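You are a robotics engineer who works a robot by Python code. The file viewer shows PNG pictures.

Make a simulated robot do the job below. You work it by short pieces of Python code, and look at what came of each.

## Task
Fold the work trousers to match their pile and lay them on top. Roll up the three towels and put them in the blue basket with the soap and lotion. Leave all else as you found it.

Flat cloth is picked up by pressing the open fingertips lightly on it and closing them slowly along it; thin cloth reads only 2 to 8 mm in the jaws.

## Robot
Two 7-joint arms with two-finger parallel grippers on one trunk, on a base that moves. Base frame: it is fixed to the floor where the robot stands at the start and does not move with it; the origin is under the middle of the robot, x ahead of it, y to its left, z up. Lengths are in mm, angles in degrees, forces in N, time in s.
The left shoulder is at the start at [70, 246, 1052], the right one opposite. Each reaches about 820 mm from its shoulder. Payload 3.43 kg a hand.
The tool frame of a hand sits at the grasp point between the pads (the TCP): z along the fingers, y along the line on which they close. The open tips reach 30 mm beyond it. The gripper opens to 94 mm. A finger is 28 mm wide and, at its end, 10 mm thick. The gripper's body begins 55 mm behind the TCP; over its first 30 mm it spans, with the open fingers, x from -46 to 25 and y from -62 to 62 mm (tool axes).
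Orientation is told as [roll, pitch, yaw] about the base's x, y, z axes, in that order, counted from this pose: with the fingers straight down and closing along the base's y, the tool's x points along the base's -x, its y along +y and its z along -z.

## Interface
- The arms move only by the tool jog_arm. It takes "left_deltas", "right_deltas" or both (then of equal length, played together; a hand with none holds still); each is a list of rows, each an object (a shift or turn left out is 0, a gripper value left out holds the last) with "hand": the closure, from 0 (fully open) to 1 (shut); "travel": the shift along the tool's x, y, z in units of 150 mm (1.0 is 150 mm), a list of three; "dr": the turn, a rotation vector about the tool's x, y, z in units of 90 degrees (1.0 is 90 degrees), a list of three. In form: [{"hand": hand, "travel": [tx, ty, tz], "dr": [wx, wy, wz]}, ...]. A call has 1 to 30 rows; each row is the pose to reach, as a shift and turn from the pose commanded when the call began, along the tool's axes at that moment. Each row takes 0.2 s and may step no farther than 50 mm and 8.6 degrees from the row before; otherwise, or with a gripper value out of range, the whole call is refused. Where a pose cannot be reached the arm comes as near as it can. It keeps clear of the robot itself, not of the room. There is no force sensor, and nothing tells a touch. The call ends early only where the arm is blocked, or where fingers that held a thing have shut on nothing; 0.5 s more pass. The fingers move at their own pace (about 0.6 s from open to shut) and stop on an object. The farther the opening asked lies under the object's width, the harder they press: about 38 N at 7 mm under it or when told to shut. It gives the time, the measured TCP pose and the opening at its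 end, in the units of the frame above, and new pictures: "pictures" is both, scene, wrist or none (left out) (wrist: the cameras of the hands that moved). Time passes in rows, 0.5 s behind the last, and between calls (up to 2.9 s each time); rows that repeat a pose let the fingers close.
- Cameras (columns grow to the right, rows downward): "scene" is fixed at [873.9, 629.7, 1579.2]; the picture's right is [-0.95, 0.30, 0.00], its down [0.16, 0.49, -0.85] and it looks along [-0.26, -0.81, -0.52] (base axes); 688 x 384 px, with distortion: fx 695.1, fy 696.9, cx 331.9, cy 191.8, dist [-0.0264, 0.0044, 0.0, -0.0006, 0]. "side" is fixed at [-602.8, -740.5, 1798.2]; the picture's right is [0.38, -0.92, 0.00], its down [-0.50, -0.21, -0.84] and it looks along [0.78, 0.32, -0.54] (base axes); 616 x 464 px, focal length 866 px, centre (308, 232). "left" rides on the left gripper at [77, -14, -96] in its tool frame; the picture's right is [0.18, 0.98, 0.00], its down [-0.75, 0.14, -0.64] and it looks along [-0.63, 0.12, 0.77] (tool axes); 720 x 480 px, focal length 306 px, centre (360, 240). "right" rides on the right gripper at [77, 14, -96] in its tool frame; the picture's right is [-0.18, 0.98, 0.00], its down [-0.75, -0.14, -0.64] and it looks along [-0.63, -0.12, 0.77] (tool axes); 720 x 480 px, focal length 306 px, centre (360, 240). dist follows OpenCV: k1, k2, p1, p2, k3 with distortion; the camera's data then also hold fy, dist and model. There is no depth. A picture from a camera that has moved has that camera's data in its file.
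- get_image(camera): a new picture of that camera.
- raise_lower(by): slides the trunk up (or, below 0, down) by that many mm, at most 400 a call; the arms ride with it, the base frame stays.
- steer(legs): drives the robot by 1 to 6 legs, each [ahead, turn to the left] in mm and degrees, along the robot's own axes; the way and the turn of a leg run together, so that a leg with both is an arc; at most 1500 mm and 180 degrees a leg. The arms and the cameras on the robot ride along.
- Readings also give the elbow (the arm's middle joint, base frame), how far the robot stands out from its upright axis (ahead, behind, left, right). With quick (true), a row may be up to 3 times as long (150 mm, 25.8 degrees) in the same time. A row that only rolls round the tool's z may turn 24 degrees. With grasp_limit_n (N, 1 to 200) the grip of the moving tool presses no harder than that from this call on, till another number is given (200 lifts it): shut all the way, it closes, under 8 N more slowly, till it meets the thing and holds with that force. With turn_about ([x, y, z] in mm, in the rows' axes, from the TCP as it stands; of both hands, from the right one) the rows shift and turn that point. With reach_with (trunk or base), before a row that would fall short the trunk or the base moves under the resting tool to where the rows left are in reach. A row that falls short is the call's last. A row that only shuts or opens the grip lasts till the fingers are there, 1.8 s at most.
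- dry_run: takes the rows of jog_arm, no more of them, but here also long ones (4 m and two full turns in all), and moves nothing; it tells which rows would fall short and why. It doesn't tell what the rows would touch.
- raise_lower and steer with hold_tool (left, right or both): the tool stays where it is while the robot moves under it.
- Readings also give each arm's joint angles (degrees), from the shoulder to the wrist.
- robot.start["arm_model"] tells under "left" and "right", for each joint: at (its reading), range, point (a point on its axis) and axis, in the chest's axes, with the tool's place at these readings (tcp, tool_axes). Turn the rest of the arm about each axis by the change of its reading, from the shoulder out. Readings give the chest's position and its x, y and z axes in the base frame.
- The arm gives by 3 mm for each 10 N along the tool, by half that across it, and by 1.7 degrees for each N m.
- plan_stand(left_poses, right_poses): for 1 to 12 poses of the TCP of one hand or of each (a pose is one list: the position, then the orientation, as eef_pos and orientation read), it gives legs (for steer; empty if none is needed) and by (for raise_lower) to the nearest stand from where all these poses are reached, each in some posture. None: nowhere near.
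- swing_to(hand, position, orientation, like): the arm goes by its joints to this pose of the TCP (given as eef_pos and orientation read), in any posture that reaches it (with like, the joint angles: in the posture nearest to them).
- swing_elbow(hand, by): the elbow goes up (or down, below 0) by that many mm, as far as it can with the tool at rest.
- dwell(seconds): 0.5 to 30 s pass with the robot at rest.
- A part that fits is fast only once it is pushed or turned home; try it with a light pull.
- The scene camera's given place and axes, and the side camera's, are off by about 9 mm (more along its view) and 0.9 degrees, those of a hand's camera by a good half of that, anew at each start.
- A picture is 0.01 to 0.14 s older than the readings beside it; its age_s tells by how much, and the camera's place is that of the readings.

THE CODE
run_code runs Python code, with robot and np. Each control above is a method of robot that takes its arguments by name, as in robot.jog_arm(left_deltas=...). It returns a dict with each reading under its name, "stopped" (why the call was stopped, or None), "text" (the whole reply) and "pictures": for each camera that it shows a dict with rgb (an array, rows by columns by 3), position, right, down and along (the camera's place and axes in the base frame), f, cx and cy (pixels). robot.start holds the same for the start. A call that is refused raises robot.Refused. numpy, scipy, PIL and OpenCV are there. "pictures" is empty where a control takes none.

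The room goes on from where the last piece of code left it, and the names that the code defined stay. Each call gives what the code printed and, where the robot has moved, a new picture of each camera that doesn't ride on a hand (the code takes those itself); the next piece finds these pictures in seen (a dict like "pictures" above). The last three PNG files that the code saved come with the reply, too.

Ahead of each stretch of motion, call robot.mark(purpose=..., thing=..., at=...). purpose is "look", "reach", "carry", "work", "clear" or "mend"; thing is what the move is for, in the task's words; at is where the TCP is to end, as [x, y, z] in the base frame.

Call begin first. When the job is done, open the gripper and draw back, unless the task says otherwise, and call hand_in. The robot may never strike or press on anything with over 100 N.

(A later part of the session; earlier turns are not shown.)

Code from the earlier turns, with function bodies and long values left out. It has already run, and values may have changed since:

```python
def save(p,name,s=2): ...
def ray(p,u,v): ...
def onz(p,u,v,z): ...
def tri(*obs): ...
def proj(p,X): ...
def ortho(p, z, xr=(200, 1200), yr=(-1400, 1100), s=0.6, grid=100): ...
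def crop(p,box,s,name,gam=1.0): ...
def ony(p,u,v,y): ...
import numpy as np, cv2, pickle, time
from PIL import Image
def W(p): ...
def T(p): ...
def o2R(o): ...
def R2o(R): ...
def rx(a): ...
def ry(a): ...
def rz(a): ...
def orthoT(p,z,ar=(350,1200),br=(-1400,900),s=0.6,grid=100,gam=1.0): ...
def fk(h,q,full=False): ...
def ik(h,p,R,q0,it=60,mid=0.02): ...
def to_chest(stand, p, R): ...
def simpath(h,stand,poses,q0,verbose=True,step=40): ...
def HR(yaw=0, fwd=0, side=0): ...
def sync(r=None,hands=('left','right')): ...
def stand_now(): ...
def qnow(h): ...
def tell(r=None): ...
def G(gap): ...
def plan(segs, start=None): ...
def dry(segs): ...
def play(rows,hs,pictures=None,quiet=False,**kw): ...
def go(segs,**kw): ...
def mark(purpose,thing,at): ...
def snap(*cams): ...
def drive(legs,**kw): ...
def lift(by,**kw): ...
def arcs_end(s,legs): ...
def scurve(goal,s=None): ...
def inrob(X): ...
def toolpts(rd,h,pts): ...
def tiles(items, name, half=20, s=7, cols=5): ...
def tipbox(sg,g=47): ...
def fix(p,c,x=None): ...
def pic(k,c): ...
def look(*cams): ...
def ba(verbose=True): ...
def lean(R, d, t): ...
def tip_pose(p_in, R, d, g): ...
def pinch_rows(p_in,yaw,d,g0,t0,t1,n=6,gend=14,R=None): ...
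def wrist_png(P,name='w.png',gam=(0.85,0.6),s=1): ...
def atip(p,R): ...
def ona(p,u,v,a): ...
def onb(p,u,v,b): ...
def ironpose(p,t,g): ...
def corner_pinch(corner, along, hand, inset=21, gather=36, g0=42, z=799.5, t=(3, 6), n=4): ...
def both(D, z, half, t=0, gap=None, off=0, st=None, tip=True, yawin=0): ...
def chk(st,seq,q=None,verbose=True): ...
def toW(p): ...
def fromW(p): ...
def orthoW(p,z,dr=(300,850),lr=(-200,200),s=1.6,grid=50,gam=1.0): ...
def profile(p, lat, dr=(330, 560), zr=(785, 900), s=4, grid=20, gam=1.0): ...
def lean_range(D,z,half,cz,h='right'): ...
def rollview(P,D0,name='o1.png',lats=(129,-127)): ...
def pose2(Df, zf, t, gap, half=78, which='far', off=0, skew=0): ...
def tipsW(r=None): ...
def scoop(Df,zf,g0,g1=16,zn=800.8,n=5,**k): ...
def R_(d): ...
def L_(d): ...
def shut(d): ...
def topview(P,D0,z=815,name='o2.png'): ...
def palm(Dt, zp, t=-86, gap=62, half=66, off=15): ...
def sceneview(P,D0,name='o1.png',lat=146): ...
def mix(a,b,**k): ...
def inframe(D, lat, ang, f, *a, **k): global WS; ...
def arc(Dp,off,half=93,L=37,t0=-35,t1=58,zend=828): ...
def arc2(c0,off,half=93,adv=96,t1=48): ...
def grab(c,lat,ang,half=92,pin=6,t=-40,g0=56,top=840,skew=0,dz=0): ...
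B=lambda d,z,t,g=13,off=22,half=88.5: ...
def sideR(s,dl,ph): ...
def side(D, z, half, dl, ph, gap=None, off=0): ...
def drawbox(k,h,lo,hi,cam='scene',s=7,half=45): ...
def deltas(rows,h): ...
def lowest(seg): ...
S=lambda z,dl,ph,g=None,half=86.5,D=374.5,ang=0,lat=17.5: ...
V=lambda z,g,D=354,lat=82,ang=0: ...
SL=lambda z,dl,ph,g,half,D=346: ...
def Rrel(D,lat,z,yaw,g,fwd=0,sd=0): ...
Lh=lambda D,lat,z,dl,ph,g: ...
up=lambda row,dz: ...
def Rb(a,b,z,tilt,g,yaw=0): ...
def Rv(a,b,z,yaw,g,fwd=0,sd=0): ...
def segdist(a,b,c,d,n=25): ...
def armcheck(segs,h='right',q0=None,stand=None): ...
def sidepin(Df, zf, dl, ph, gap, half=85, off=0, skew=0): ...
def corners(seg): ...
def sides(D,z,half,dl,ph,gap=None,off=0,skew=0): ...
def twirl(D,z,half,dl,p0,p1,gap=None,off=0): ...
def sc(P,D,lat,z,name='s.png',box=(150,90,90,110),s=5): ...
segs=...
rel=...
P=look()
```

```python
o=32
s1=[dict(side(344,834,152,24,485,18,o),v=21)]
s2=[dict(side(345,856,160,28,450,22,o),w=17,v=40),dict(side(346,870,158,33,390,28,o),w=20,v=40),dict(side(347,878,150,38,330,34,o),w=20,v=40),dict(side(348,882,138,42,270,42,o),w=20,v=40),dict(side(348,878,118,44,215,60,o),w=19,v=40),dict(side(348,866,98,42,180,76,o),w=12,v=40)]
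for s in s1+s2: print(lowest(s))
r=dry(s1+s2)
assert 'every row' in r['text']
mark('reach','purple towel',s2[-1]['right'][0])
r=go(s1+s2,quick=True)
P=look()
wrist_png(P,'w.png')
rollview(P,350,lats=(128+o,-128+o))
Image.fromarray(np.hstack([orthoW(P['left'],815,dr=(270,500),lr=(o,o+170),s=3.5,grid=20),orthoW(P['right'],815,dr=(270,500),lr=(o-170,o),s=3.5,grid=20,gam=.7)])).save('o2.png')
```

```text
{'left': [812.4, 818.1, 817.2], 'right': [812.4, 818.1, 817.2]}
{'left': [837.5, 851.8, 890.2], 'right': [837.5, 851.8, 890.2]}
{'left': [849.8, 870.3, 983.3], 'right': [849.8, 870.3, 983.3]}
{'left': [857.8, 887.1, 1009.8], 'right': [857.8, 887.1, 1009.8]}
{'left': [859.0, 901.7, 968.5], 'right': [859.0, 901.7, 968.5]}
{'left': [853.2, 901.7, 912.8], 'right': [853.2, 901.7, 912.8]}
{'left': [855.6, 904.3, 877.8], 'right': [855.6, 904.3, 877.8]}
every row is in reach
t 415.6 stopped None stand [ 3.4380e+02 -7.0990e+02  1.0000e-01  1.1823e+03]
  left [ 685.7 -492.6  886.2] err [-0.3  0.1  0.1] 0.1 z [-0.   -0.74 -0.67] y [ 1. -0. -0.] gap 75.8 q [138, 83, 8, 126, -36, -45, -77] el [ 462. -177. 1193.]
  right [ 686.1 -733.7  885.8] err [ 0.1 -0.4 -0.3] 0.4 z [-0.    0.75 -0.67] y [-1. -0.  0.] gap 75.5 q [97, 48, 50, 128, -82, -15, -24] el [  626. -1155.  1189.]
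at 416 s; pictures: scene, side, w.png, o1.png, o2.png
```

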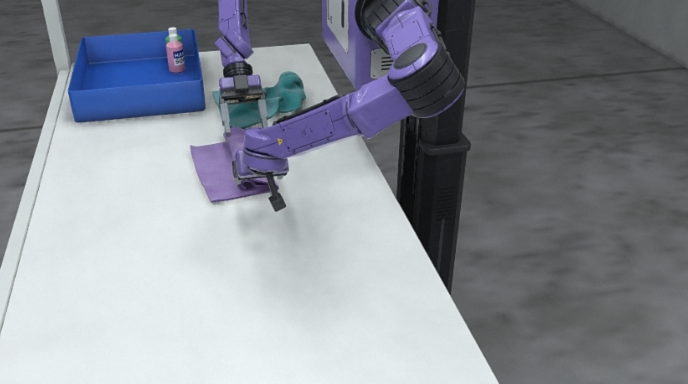

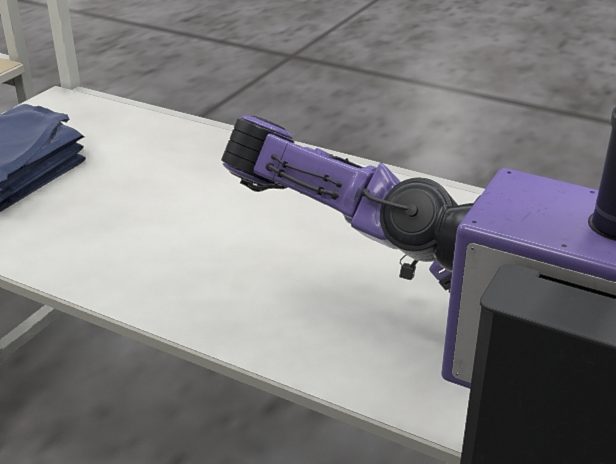

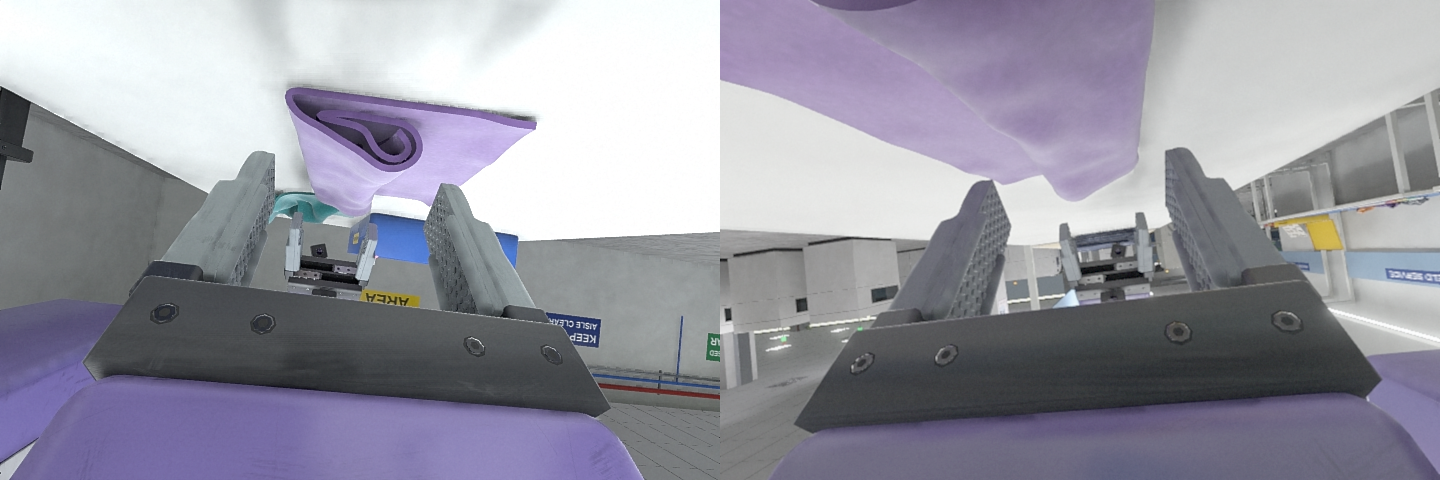

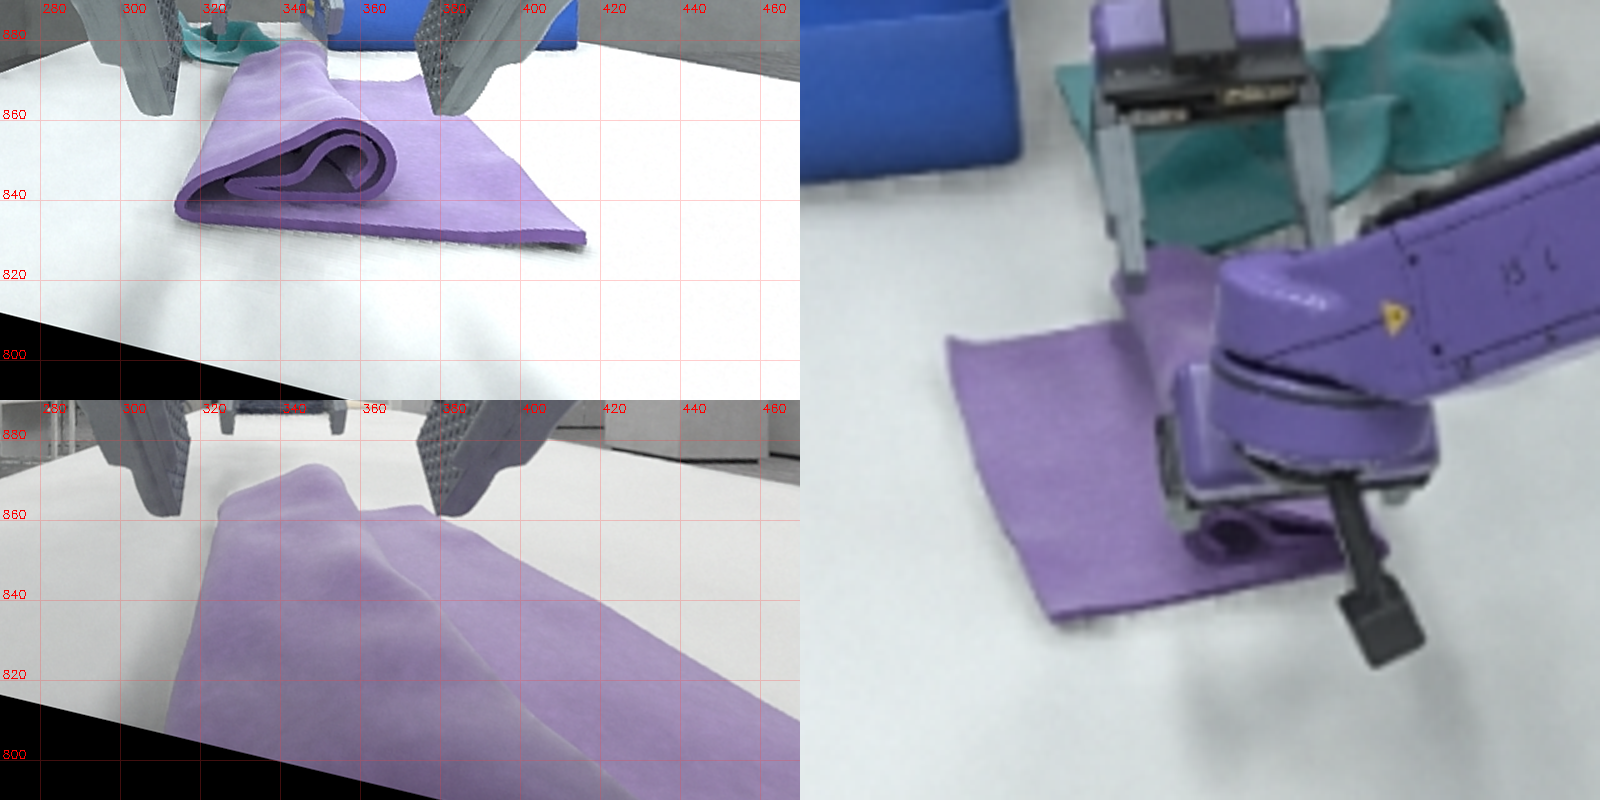

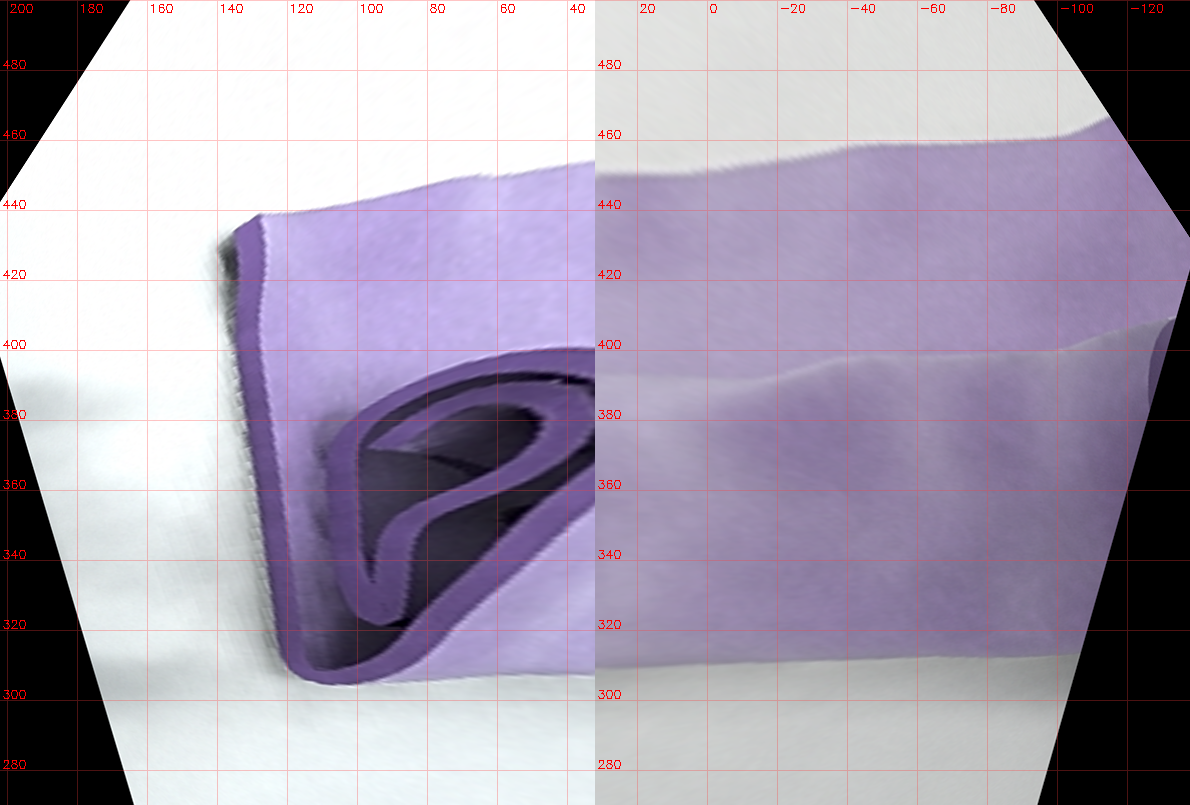

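```python
a=profile(P['left'],99,dr=(270,490),zr=(785,885))
b=orthoW(P['scene'],812,dr=(270,520),lr=(-300,200),s=1.76)
Image.fromarray(np.vstack([a,b])).save('o1.png')
Image.fromarray(np.vstack([orthoW(P['left'],822,dr=(280,480),lr=(-170,150),s=3,grid=20),orthoW(P['right'],822,dr=(280,480),lr=(-170,150),s=3,grid=20,gam=.7)])).save('o2.png')
```

```text
at 416 s; pictures: o1.png, o2.png
```

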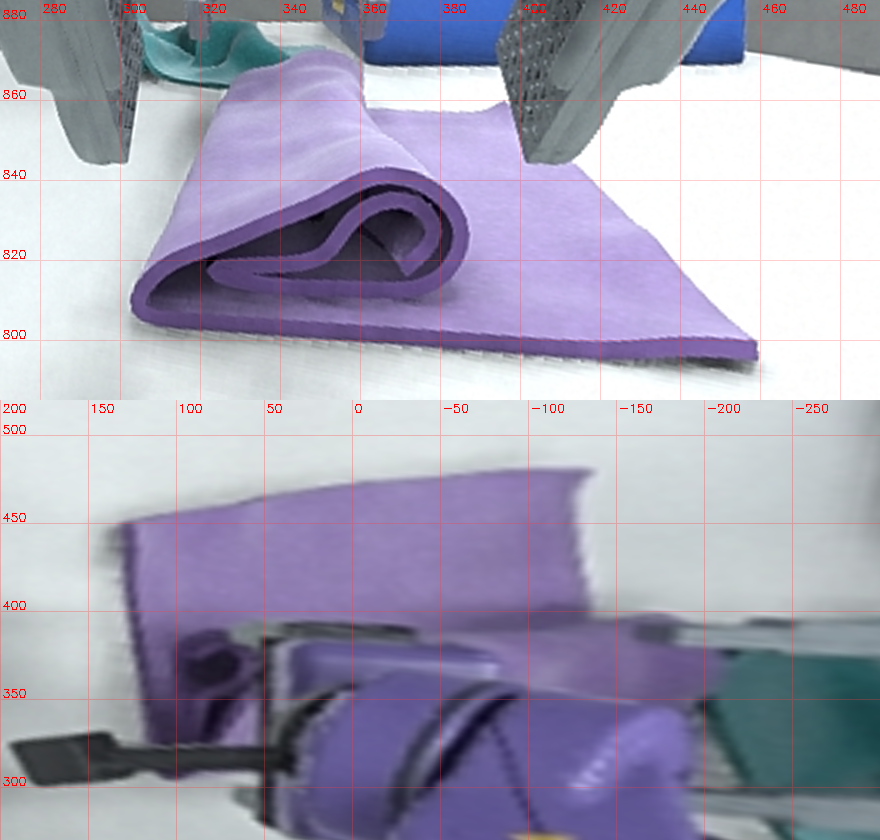

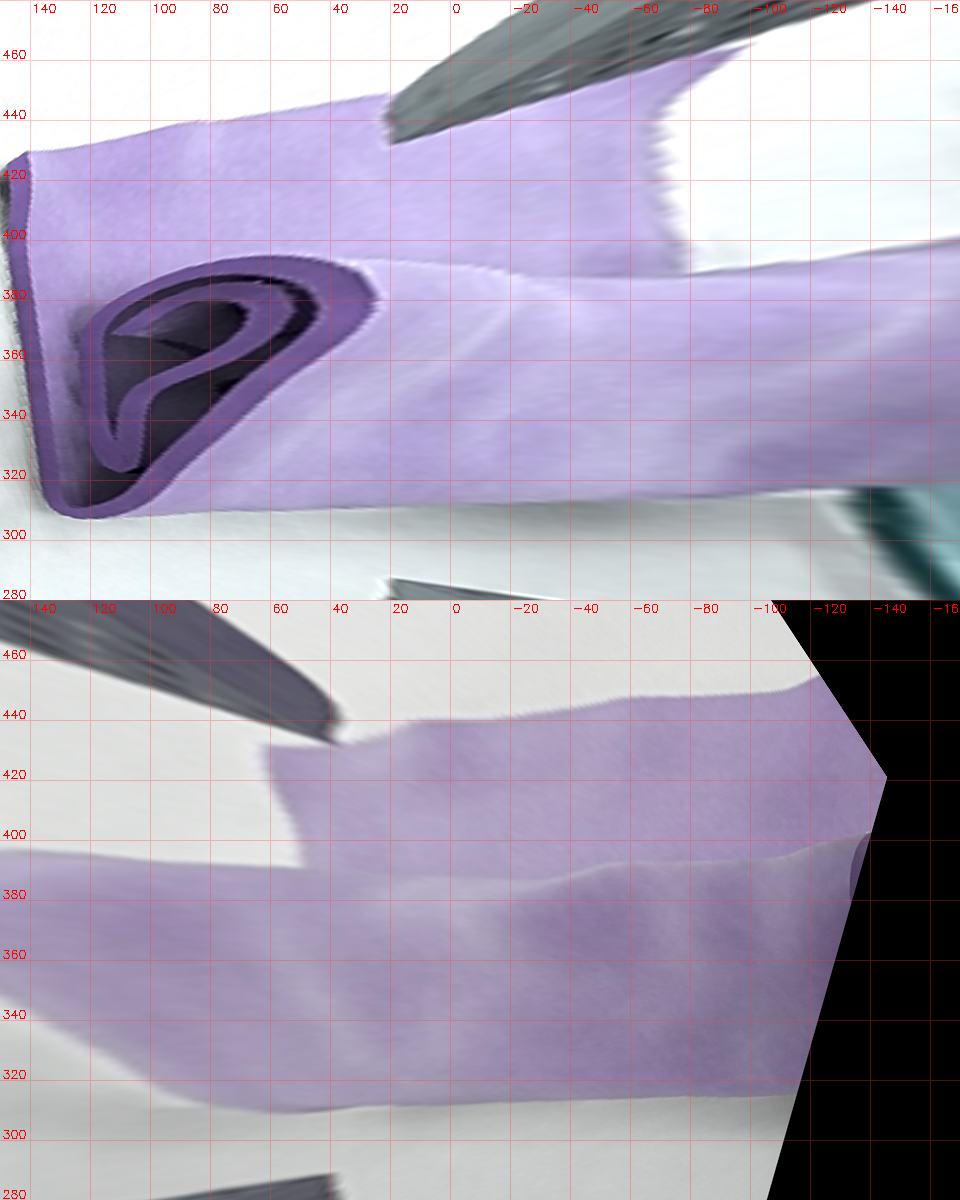

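```python
k=dict(half=86,skew=-4.5,off=-30)
gs=[dict(sidepin(397,846,44,183,72,**k),v=30),dict(sidepin(397,820,42,184,72,**k),v=14),dict(sidepin(397,807.5,41,184,72,**k),v=8),
    sidepin(389,807.5,41,184,58,**k),sidepin(381,808,41,184,45,**k),sidepin(373,808.5,41,184,33,**k),sidepin(366,810,40,183,22,**k),sidepin(361,812,39,182,12,**k)]
for s in gs: corners(s)
r=dry(gs);assert 'every row' in r['text']
mark('reach','purple towel',gs[-1]['right'][0])
r=go(gs)
P=look()
wrist_png(P,'w.png')
rollview(P,350,lats=(97,-157))
tipsW()
```

```text
left [[320.6, 64.4, 848.7], [392.5, 67.0, 846.0]] right [[401.5, -127.0, 846.0], [329.6, -124.4, 848.7]] {'left': [845.6, 896.6, 875.4], 'right': [845.6, 896.6, 875.4]}
left [[320.7, 63.7, 823.7], [392.5, 67.0, 820.0]] right [[401.5, -127.0, 820.0], [329.7, -123.7, 823.7]] {'left': [819.5, 868.0, 845.0], 'right': [819.5, 868.0, 845.0]}
left [[320.7, 63.5, 811.3], [392.5, 66.8, 807.5]] right [[401.5, -126.8, 807.5], [329.7, -123.5, 811.3]] {'left': [807.0, 854.2, 830.0], 'right': [807.0, 854.2, 830.0]}
left [[326.6, 63.8, 810.6], [384.5, 66.5, 807.5]] right [[393.5, -126.5, 807.5], [335.6, -123.8, 810.6]] {'left': [807.0, 853.9, 829.6], 'right': [807.0, 853.9, 829.6]}
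left [[331.6, 64.1, 810.4], [376.5, 66.2, 808.0]] right [[385.5, -126.2, 808.0], [340.6, -124.1, 810.4]] {'left': [807.5, 854.0, 829.8], 'right': [807.5, 854.0, 829.8]}
left [[335.6, 64.4, 810.2], [368.5, 65.9, 808.5]] right [[377.5, -125.9, 808.5], [344.6, -124.4, 810.2]] {'left': [808.0, 854.2, 830.0], 'right': [808.0, 854.2, 830.0]}
left [[339.5, 64.6, 810.9], [361.5, 65.4, 810.0]] right [[370.5, -125.4, 810.0], [348.5, -124.6, 810.9]] {'left': [809.6, 854.7, 828.2], 'right': [809.6, 854.7, 828.2]}
left [[344.5, 64.7, 812.3], [356.5, 64.9, 812.0]] right [[365.5, -124.9, 812.0], [353.5, -124.7, 812.3]] {'left': [811.7, 855.8, 827.0], 'right': [811.7, 855.8, 827.0]}
every row is in reach
t 418.4 stopped None stand [ 3.4360e+02 -7.0980e+02  1.0000e-01  1.1823e+03]
  left [ 689.3 -566.3  842.2] err [ 0.3 -0.6  0.3] 0.4 z [ 0.   -0.78 -0.63] y [ 1.    0.03 -0.03] gap 16.3 q [100, 66, 36, 122, -26, -24, -90] el [ 551. -207. 1183.]
  right [ 698.  -784.3  841.7] err [ 0.  -0.  -0.2] 0.3 z [-0.    0.78 -0.63] y [-1.    0.02  0.03] gap 15.8 q [80, 59, 59, 121, -58, -21, -57] el [  580. -1191.  1139.]
left [[343.2, 55.3, 823.5], [359.5, 55.7, 823.0]] gap 16.3
right [[367.9, -116.3, 822.5], [352.1, -115.9, 823.0]] gap 15.8
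at 418 s; pictures: scene, side, w.png, o1.png
```

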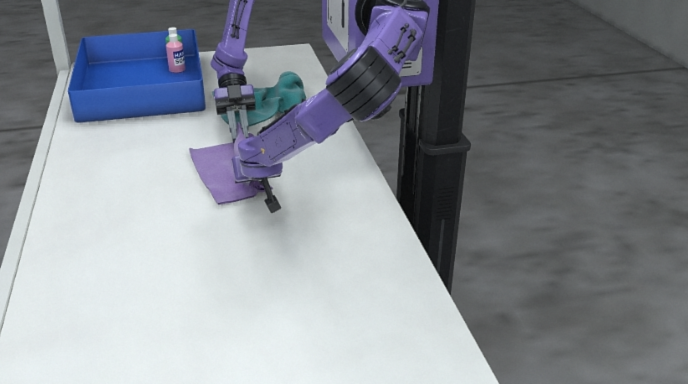

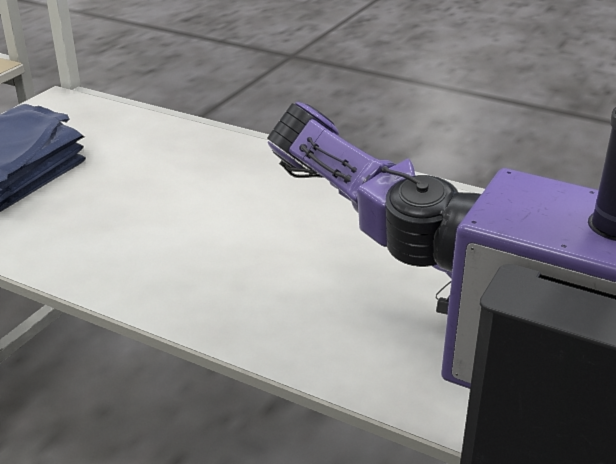

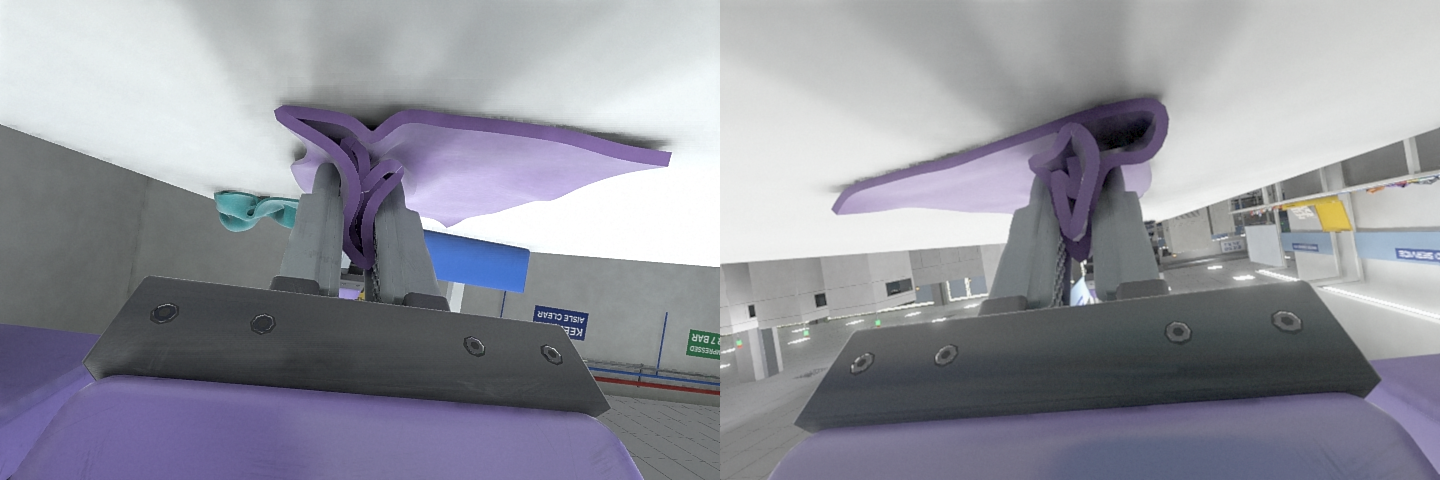

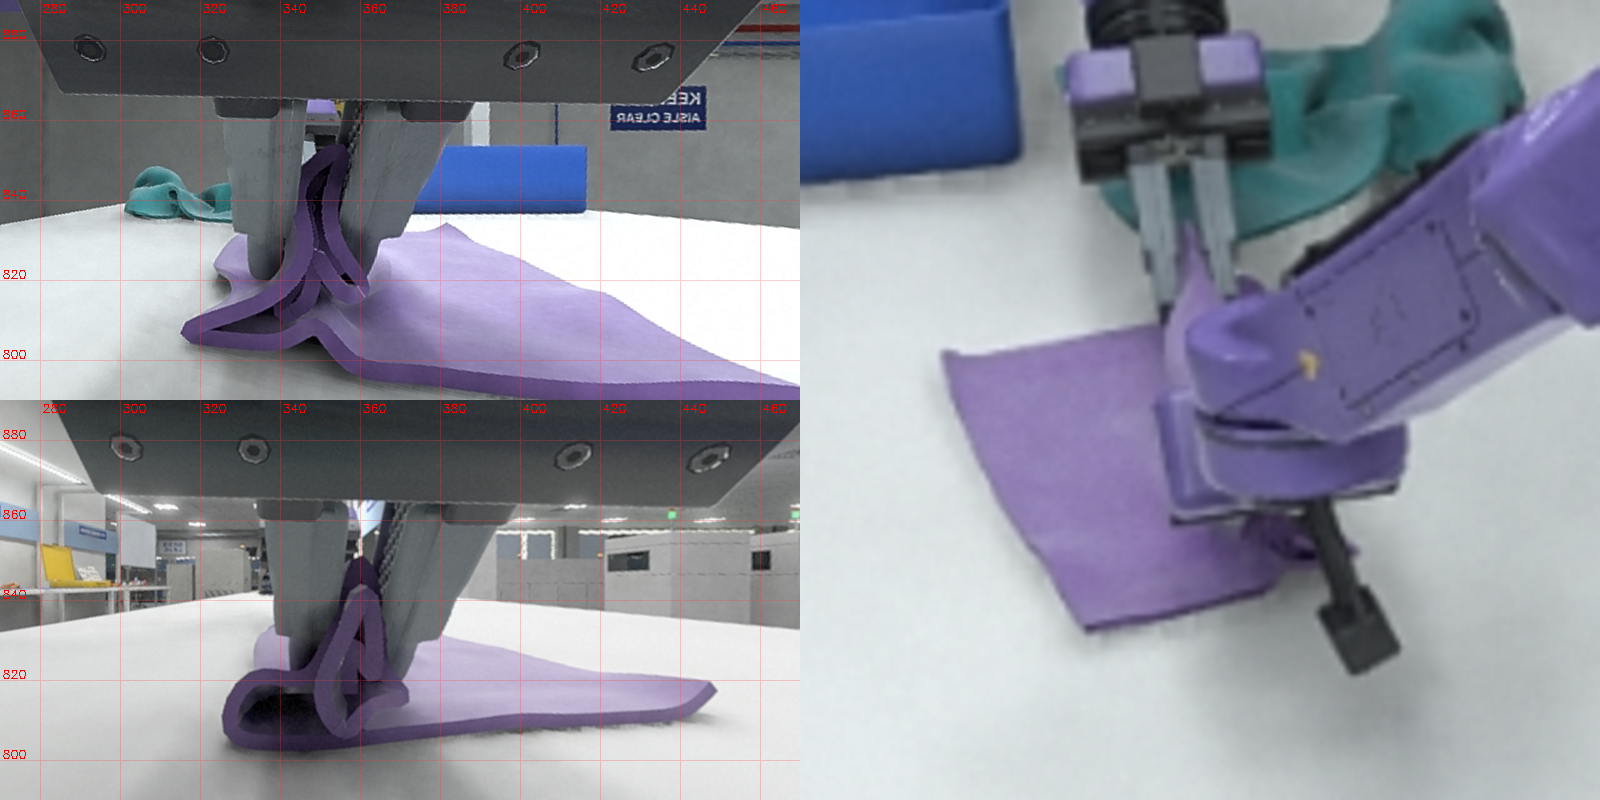

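```python
segs=[dict(sides(356,843,86,33,184,11,-27,-4),v=20),dict(sides(358,870,86,23,188,11,-18,-3),v=28),dict(sides(362,900,85,13,195,10,-6,-1),v=32),dict(sides(366,930,85,6,205,10,8,0),v=34)]
for s in segs: print(lowest(s))
tw=twirl(366,930,85,6,205,430,10,8)
r=dry(segs+twirl(366,930,85,6,205,487,10,8));
mark('work','purple towel',segs[-1]['right'][0])
r=go(segs,quiet=True)
r=go(tw)
P=look()
wrist_png(P,'w.png')
sc(P,366,8,880)
```

```text
{'left': [830.4, 865.5, 830.9], 'right': [830.4, 865.5, 830.9]}
{'left': [855.3, 874.0, 831.6], 'right': [855.3, 874.0, 831.6]}
{'left': [883.0, 883.0, 838.5], 'right': [883.0, 883.0, 838.5]}
{'left': [911.1, 895.3, 858.1], 'right': [911.1, 895.3, 858.1]}
every row is in reach
t 423.3 stopped None stand [ 3.438e+02 -7.098e+02  1.000e-01  1.183e+03]
  left [ 704.2 -522.7  933.2] err [ 0.2 -0.5  0.1] 0.4 z [ 0.01 -0.99 -0.1 ] y [-0.34 -0.1   0.93] gap 13.1 q [116, 67, 16, 114, 40, -66, 121] el [ 533. -199. 1209.]
  right [ 704.  -751.1  933.2] err [-0.   0.7  0.1] 0.1 z [ 0.    0.99 -0.1 ] y [ 0.34 -0.1  -0.93] gap 14.1 q [93, 53, 44, 119, 48, -42, 103] el [  604. -1176.  1170.]
at 424 s; pictures: scene, side, w.png, s.png
```

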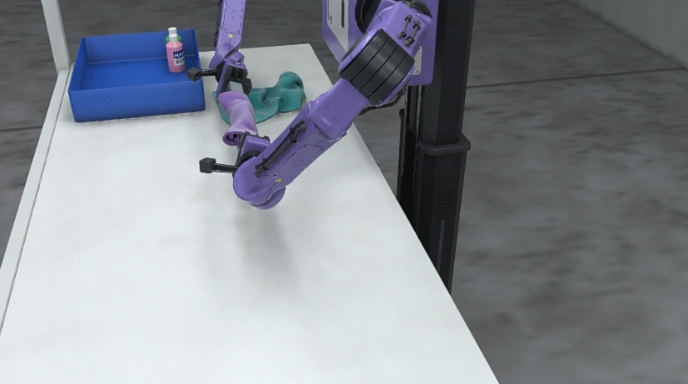

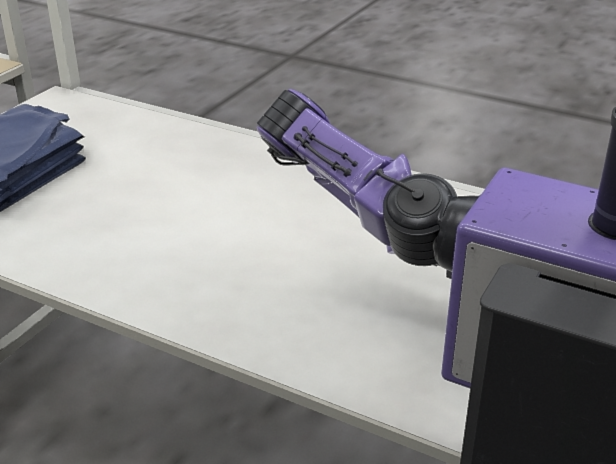

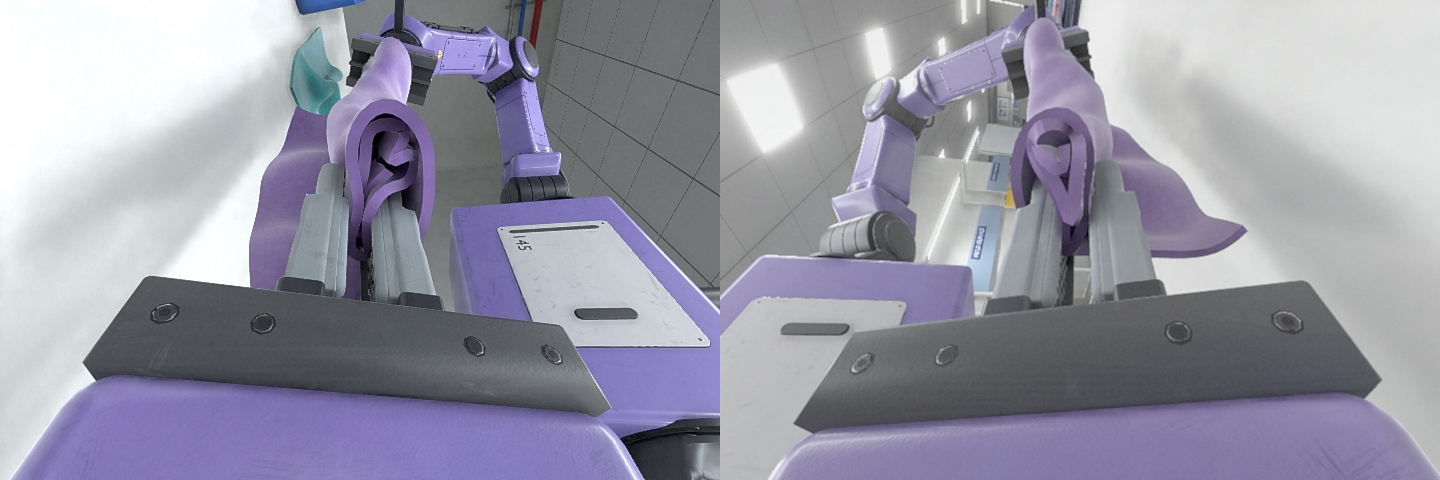

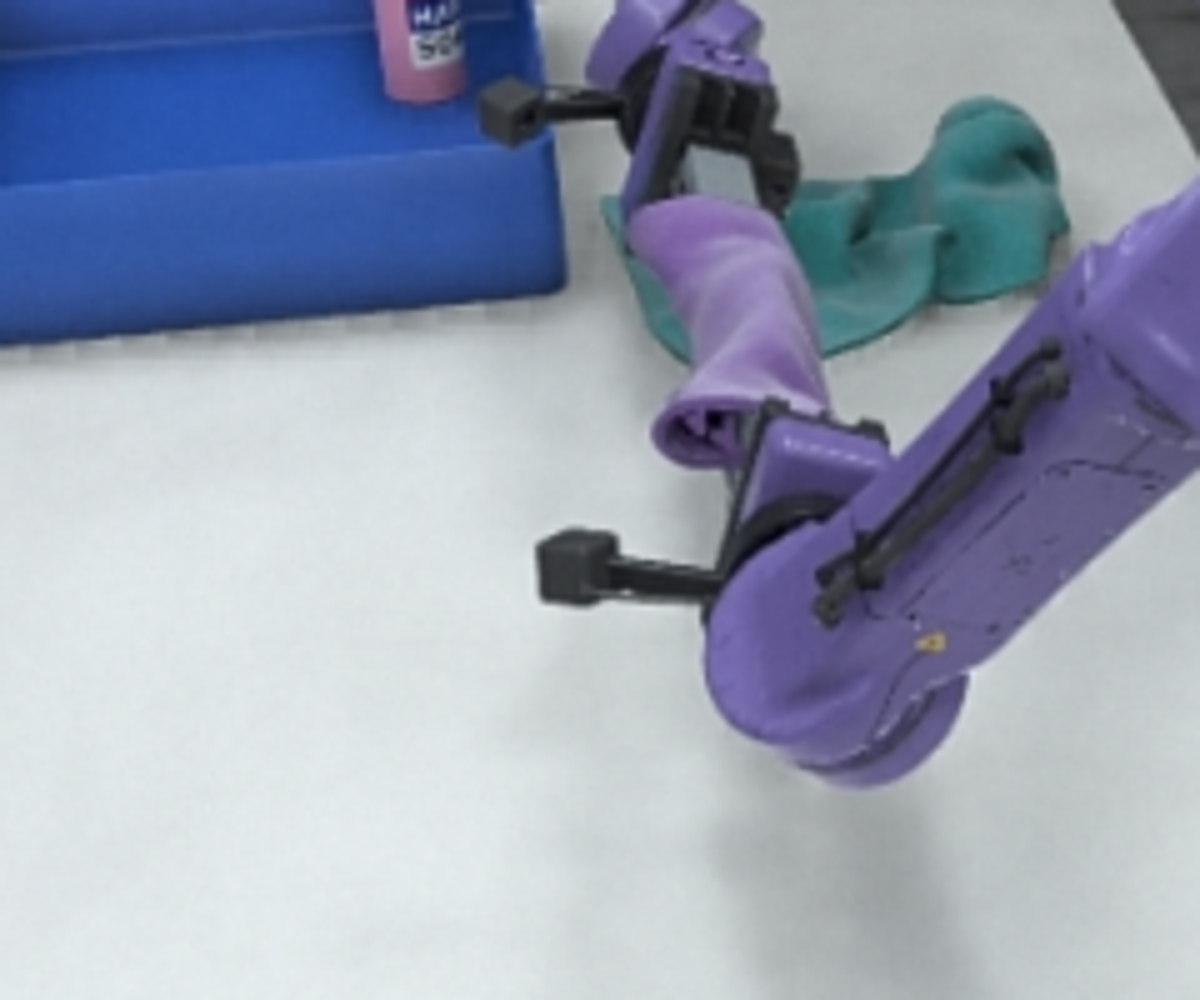

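```python
X,e=tri((P['left'],295,108),(P['right'],527,230))[:2];print(toW(T(X)).round(1),e)
a=profile(P['left'],140,dr=(280,460),zr=(820,980),s=4);b=profile(P['right'],-112,dr=(280,460),zr=(820,980),s=4,gam=.7)
Image.fromarray(np.hstack([a,b])).save('o1.png')
for uv in[(250,270),(262,175),(280,150)]:
    o_,d_=ray(P['left'],*uv);o_=toW(T(o_));d_=T(d_);t=(343-o_[0])/d_[0];print((o_+t*d_).round(0))
```

```text
[362.1 -86.8 847.6] [0.4, 0.4]
[343. 118. 874.]
[343.  13. 842.]
[343. -33. 843.]
at 424 s; pictures: o1.png
```

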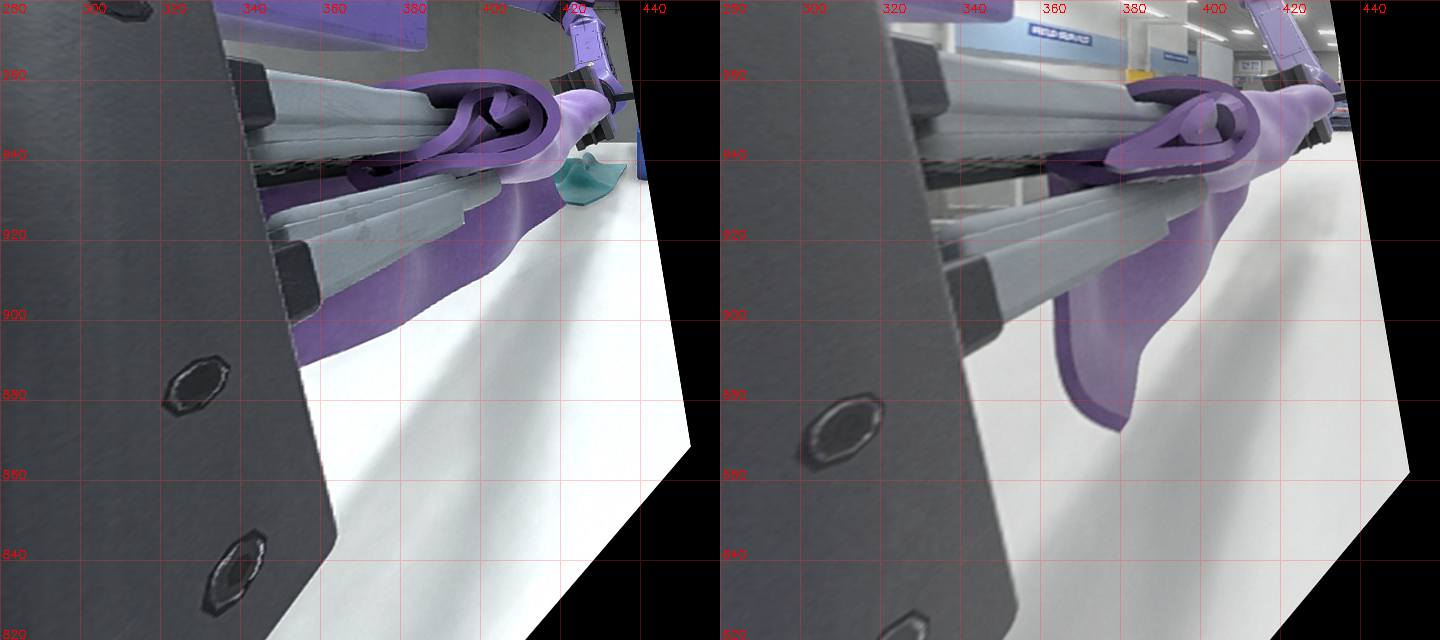

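```python
tw=twirl(366,930,85,6,430,486,10,8)
segs=[dict(side(378,897,85,11,484,10,22),v=35),dict(side(382,868,85,16,484,10,32),v=30),dict(side(362,846,85,20,484,10,42),v=20),dict(side(340,834,85,23,484,10,48),v=18),dict(side(333,832,85,23,484,10,50),v=10)]
rel=[dict(R_(side(333,834,85,23,484,24,50)),n=2),dict(R_(side(333,834,112,23,484,24,50)),v=14),dict(R_(side(333,835,156,24,484,24,50)),v=22)]
for s in segs+rel: print(lowest(s))
r=dry(tw+segs+rel);assert 'every row' in r['text']
mark('work','purple towel',segs[-1]['right'][0])
r=go(tw+segs)
P=look()
wrist_png(P,'w.png')
sc(P,340,50,830)
a=profile(P['left'],180,dr=(270,450),zr=(780,900),s=4);b=profile(P['right'],-75,dr=(270,450),zr=(780,900),s=4,gam=.7)
Image.fromarray(np.hstack([a,b])).save('o1.png')
```

```text
{'left': [877.1, 858.8, 847.7], 'right': [877.1, 858.8, 847.7]}
{'left': [848.5, 838.1, 831.4], 'right': [848.5, 838.1, 831.4]}
{'left': [827.0, 823.0, 819.8], 'right': [827.0, 823.0, 819.8]}
{'left': [815.3, 816.2, 815.6], 'right': [815.3, 816.2, 815.6]}
{'left': [813.3, 814.2, 813.6], 'right': [813.3, 814.2, 813.6]}
{'right': [810.0, 816.2, 815.6]}
{'right': [810.0, 816.2, 815.6]}
{'right': [811.2, 818.9, 819.2]}
every row is in reach
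t 428.8 stopped None stand [ 3.4380e+02 -7.0990e+02  1.0000e-01  1.1834e+03]
  left [ 670.8 -482.5  843.5] err [-0.2 -0.1 -0.2] 0.2 z [ 0.   -0.92 -0.39] y [ 0.56 -0.32  0.76] gap 13.3 q [116, 53, 0, 112, 49, -59, 155] el [ 582. -231. 1233.]
  right [ 671.3 -707.4  844. ] err [0.3 0.2 0.3] 0.1 z [-0.    0.92 -0.39] y [-0.56 -0.32 -0.76] gap 14.1 q [86, 41, 44, 117, 63, -20, 130] el [  645. -1129.  1144.]
at 429 s; pictures: scene, side, w.png, s.png, o1.png
```

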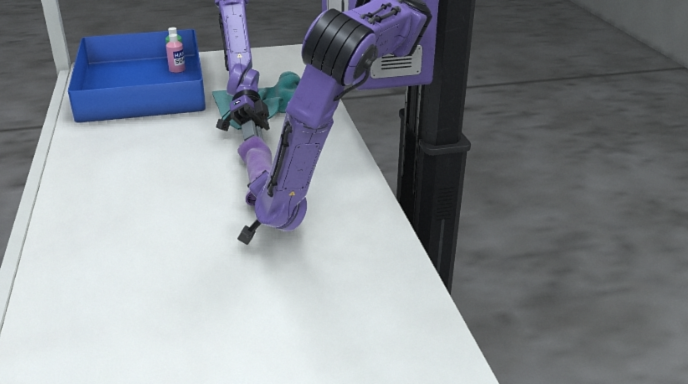

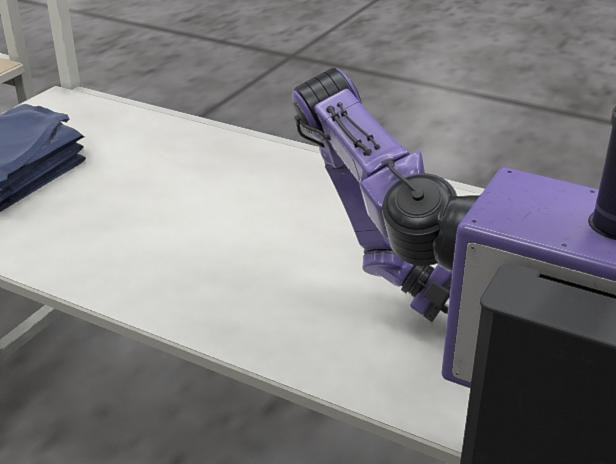

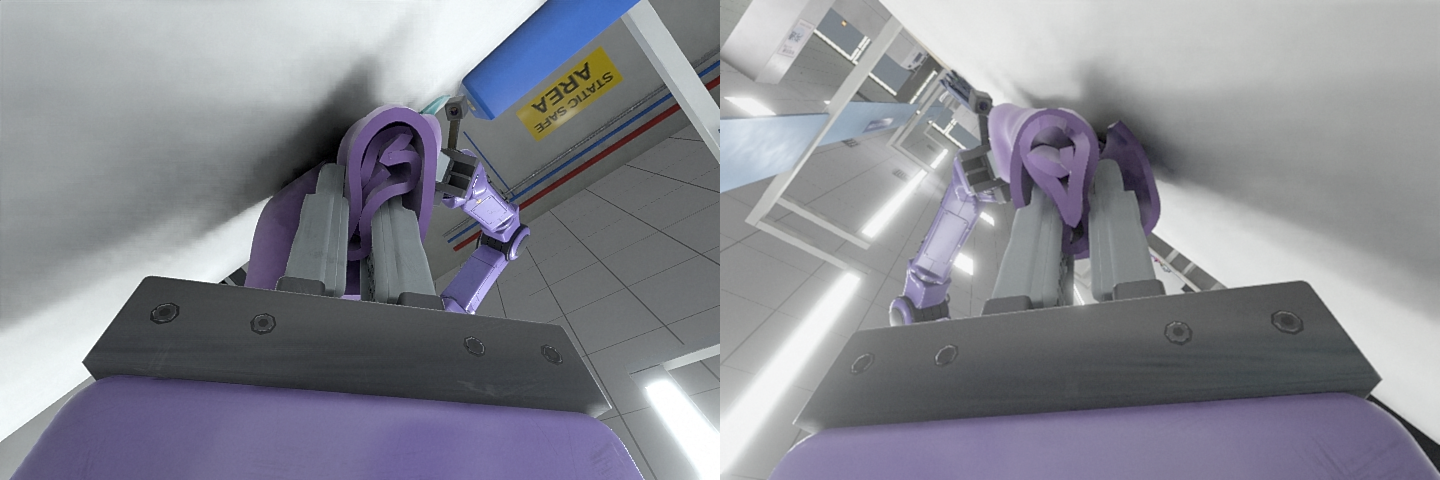

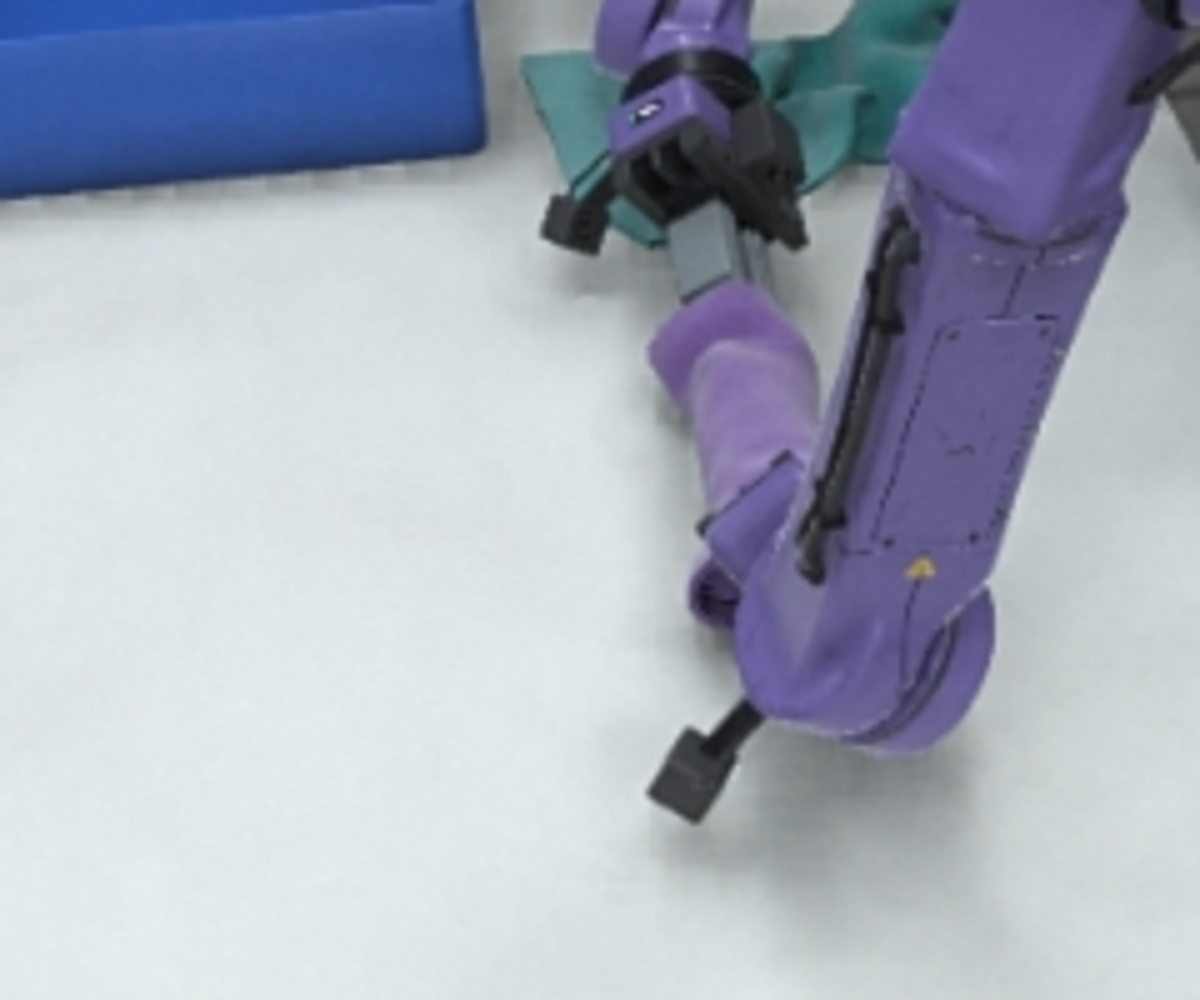

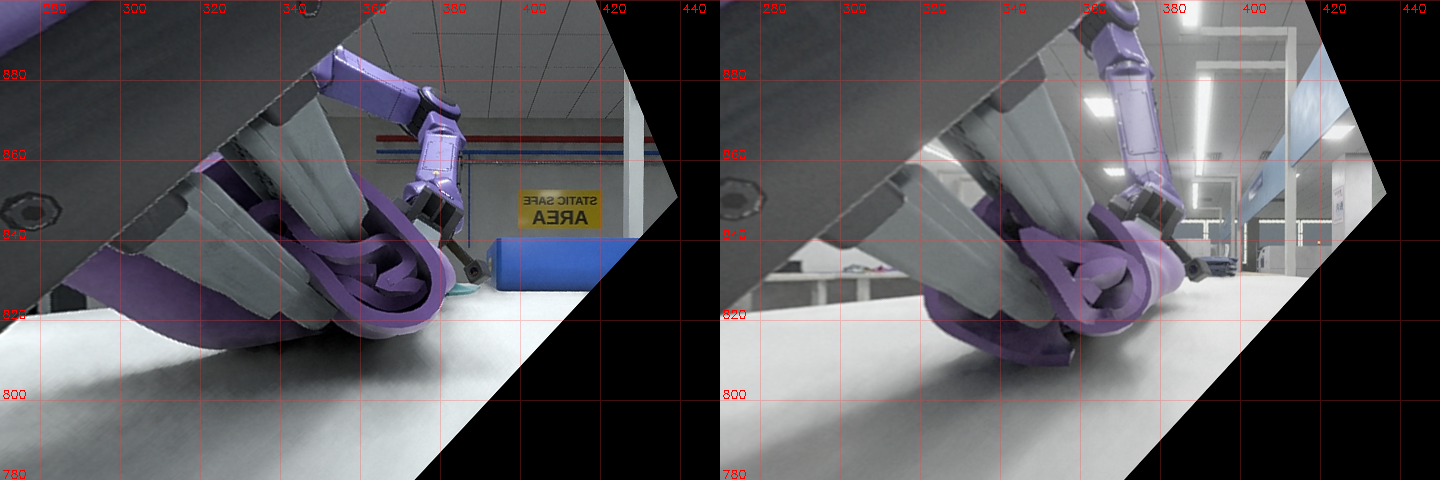

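```python
o=50
s2=[dict(R_(side(334,858,162,28,450,26,o)),w=17,v=45),dict(R_(side(335,882,152,35,390,32,o)),w=20,v=45),dict(R_(side(336,898,120,48,325,44,o)),w=20,v=45),dict(R_(side(337,908,80,64,260,60,o)),w=20,v=45),dict(R_(side(338,902,35,80,205,76,o)),w=19,v=45),dict(R_(side(338,880,-12,90,180,84,o)),w=12,v=35)]
r=dry(rel+s2);assert 'every row' in r['text']
mark('reach','purple towel',s2[-1]['right'][0])
r=go(rel+s2,quick=True)
P=look()
wrist_png(P,'w.png')
sc(P,340,50,830)
Image.fromarray(orthoW(P['right'],820,dr=(250,430),lr=(-120,220),s=3.5,grid=20,gam=.7)).save('o2.png')
```

```text
every row is in reach
t 435.0 stopped None stand [ 3.4400e+02 -7.0950e+02  1.0000e-01  1.1834e+03]
  left [ 671.1 -482.2  843.5] err [ 0.1  0.2 -0.2] 0.3 z [ 0.   -0.92 -0.39] y [ 0.56 -0.32  0.77] gap 13.3 q [116, 53, 0, 112, 49, -59, 155] el [ 582. -231. 1233.]
  right [ 676.5 -582.4  910. ] err [0.5 0.6 0. ] 0.1 z [-0.  0. -1.] y [-1.  0.  0.] gap 84.0 q [121, -17, 56, 96, -40, -57, 16] el [ 653. -846. 1307.]
at 435 s; pictures: scene, side, w.png, s.png, o2.png
```

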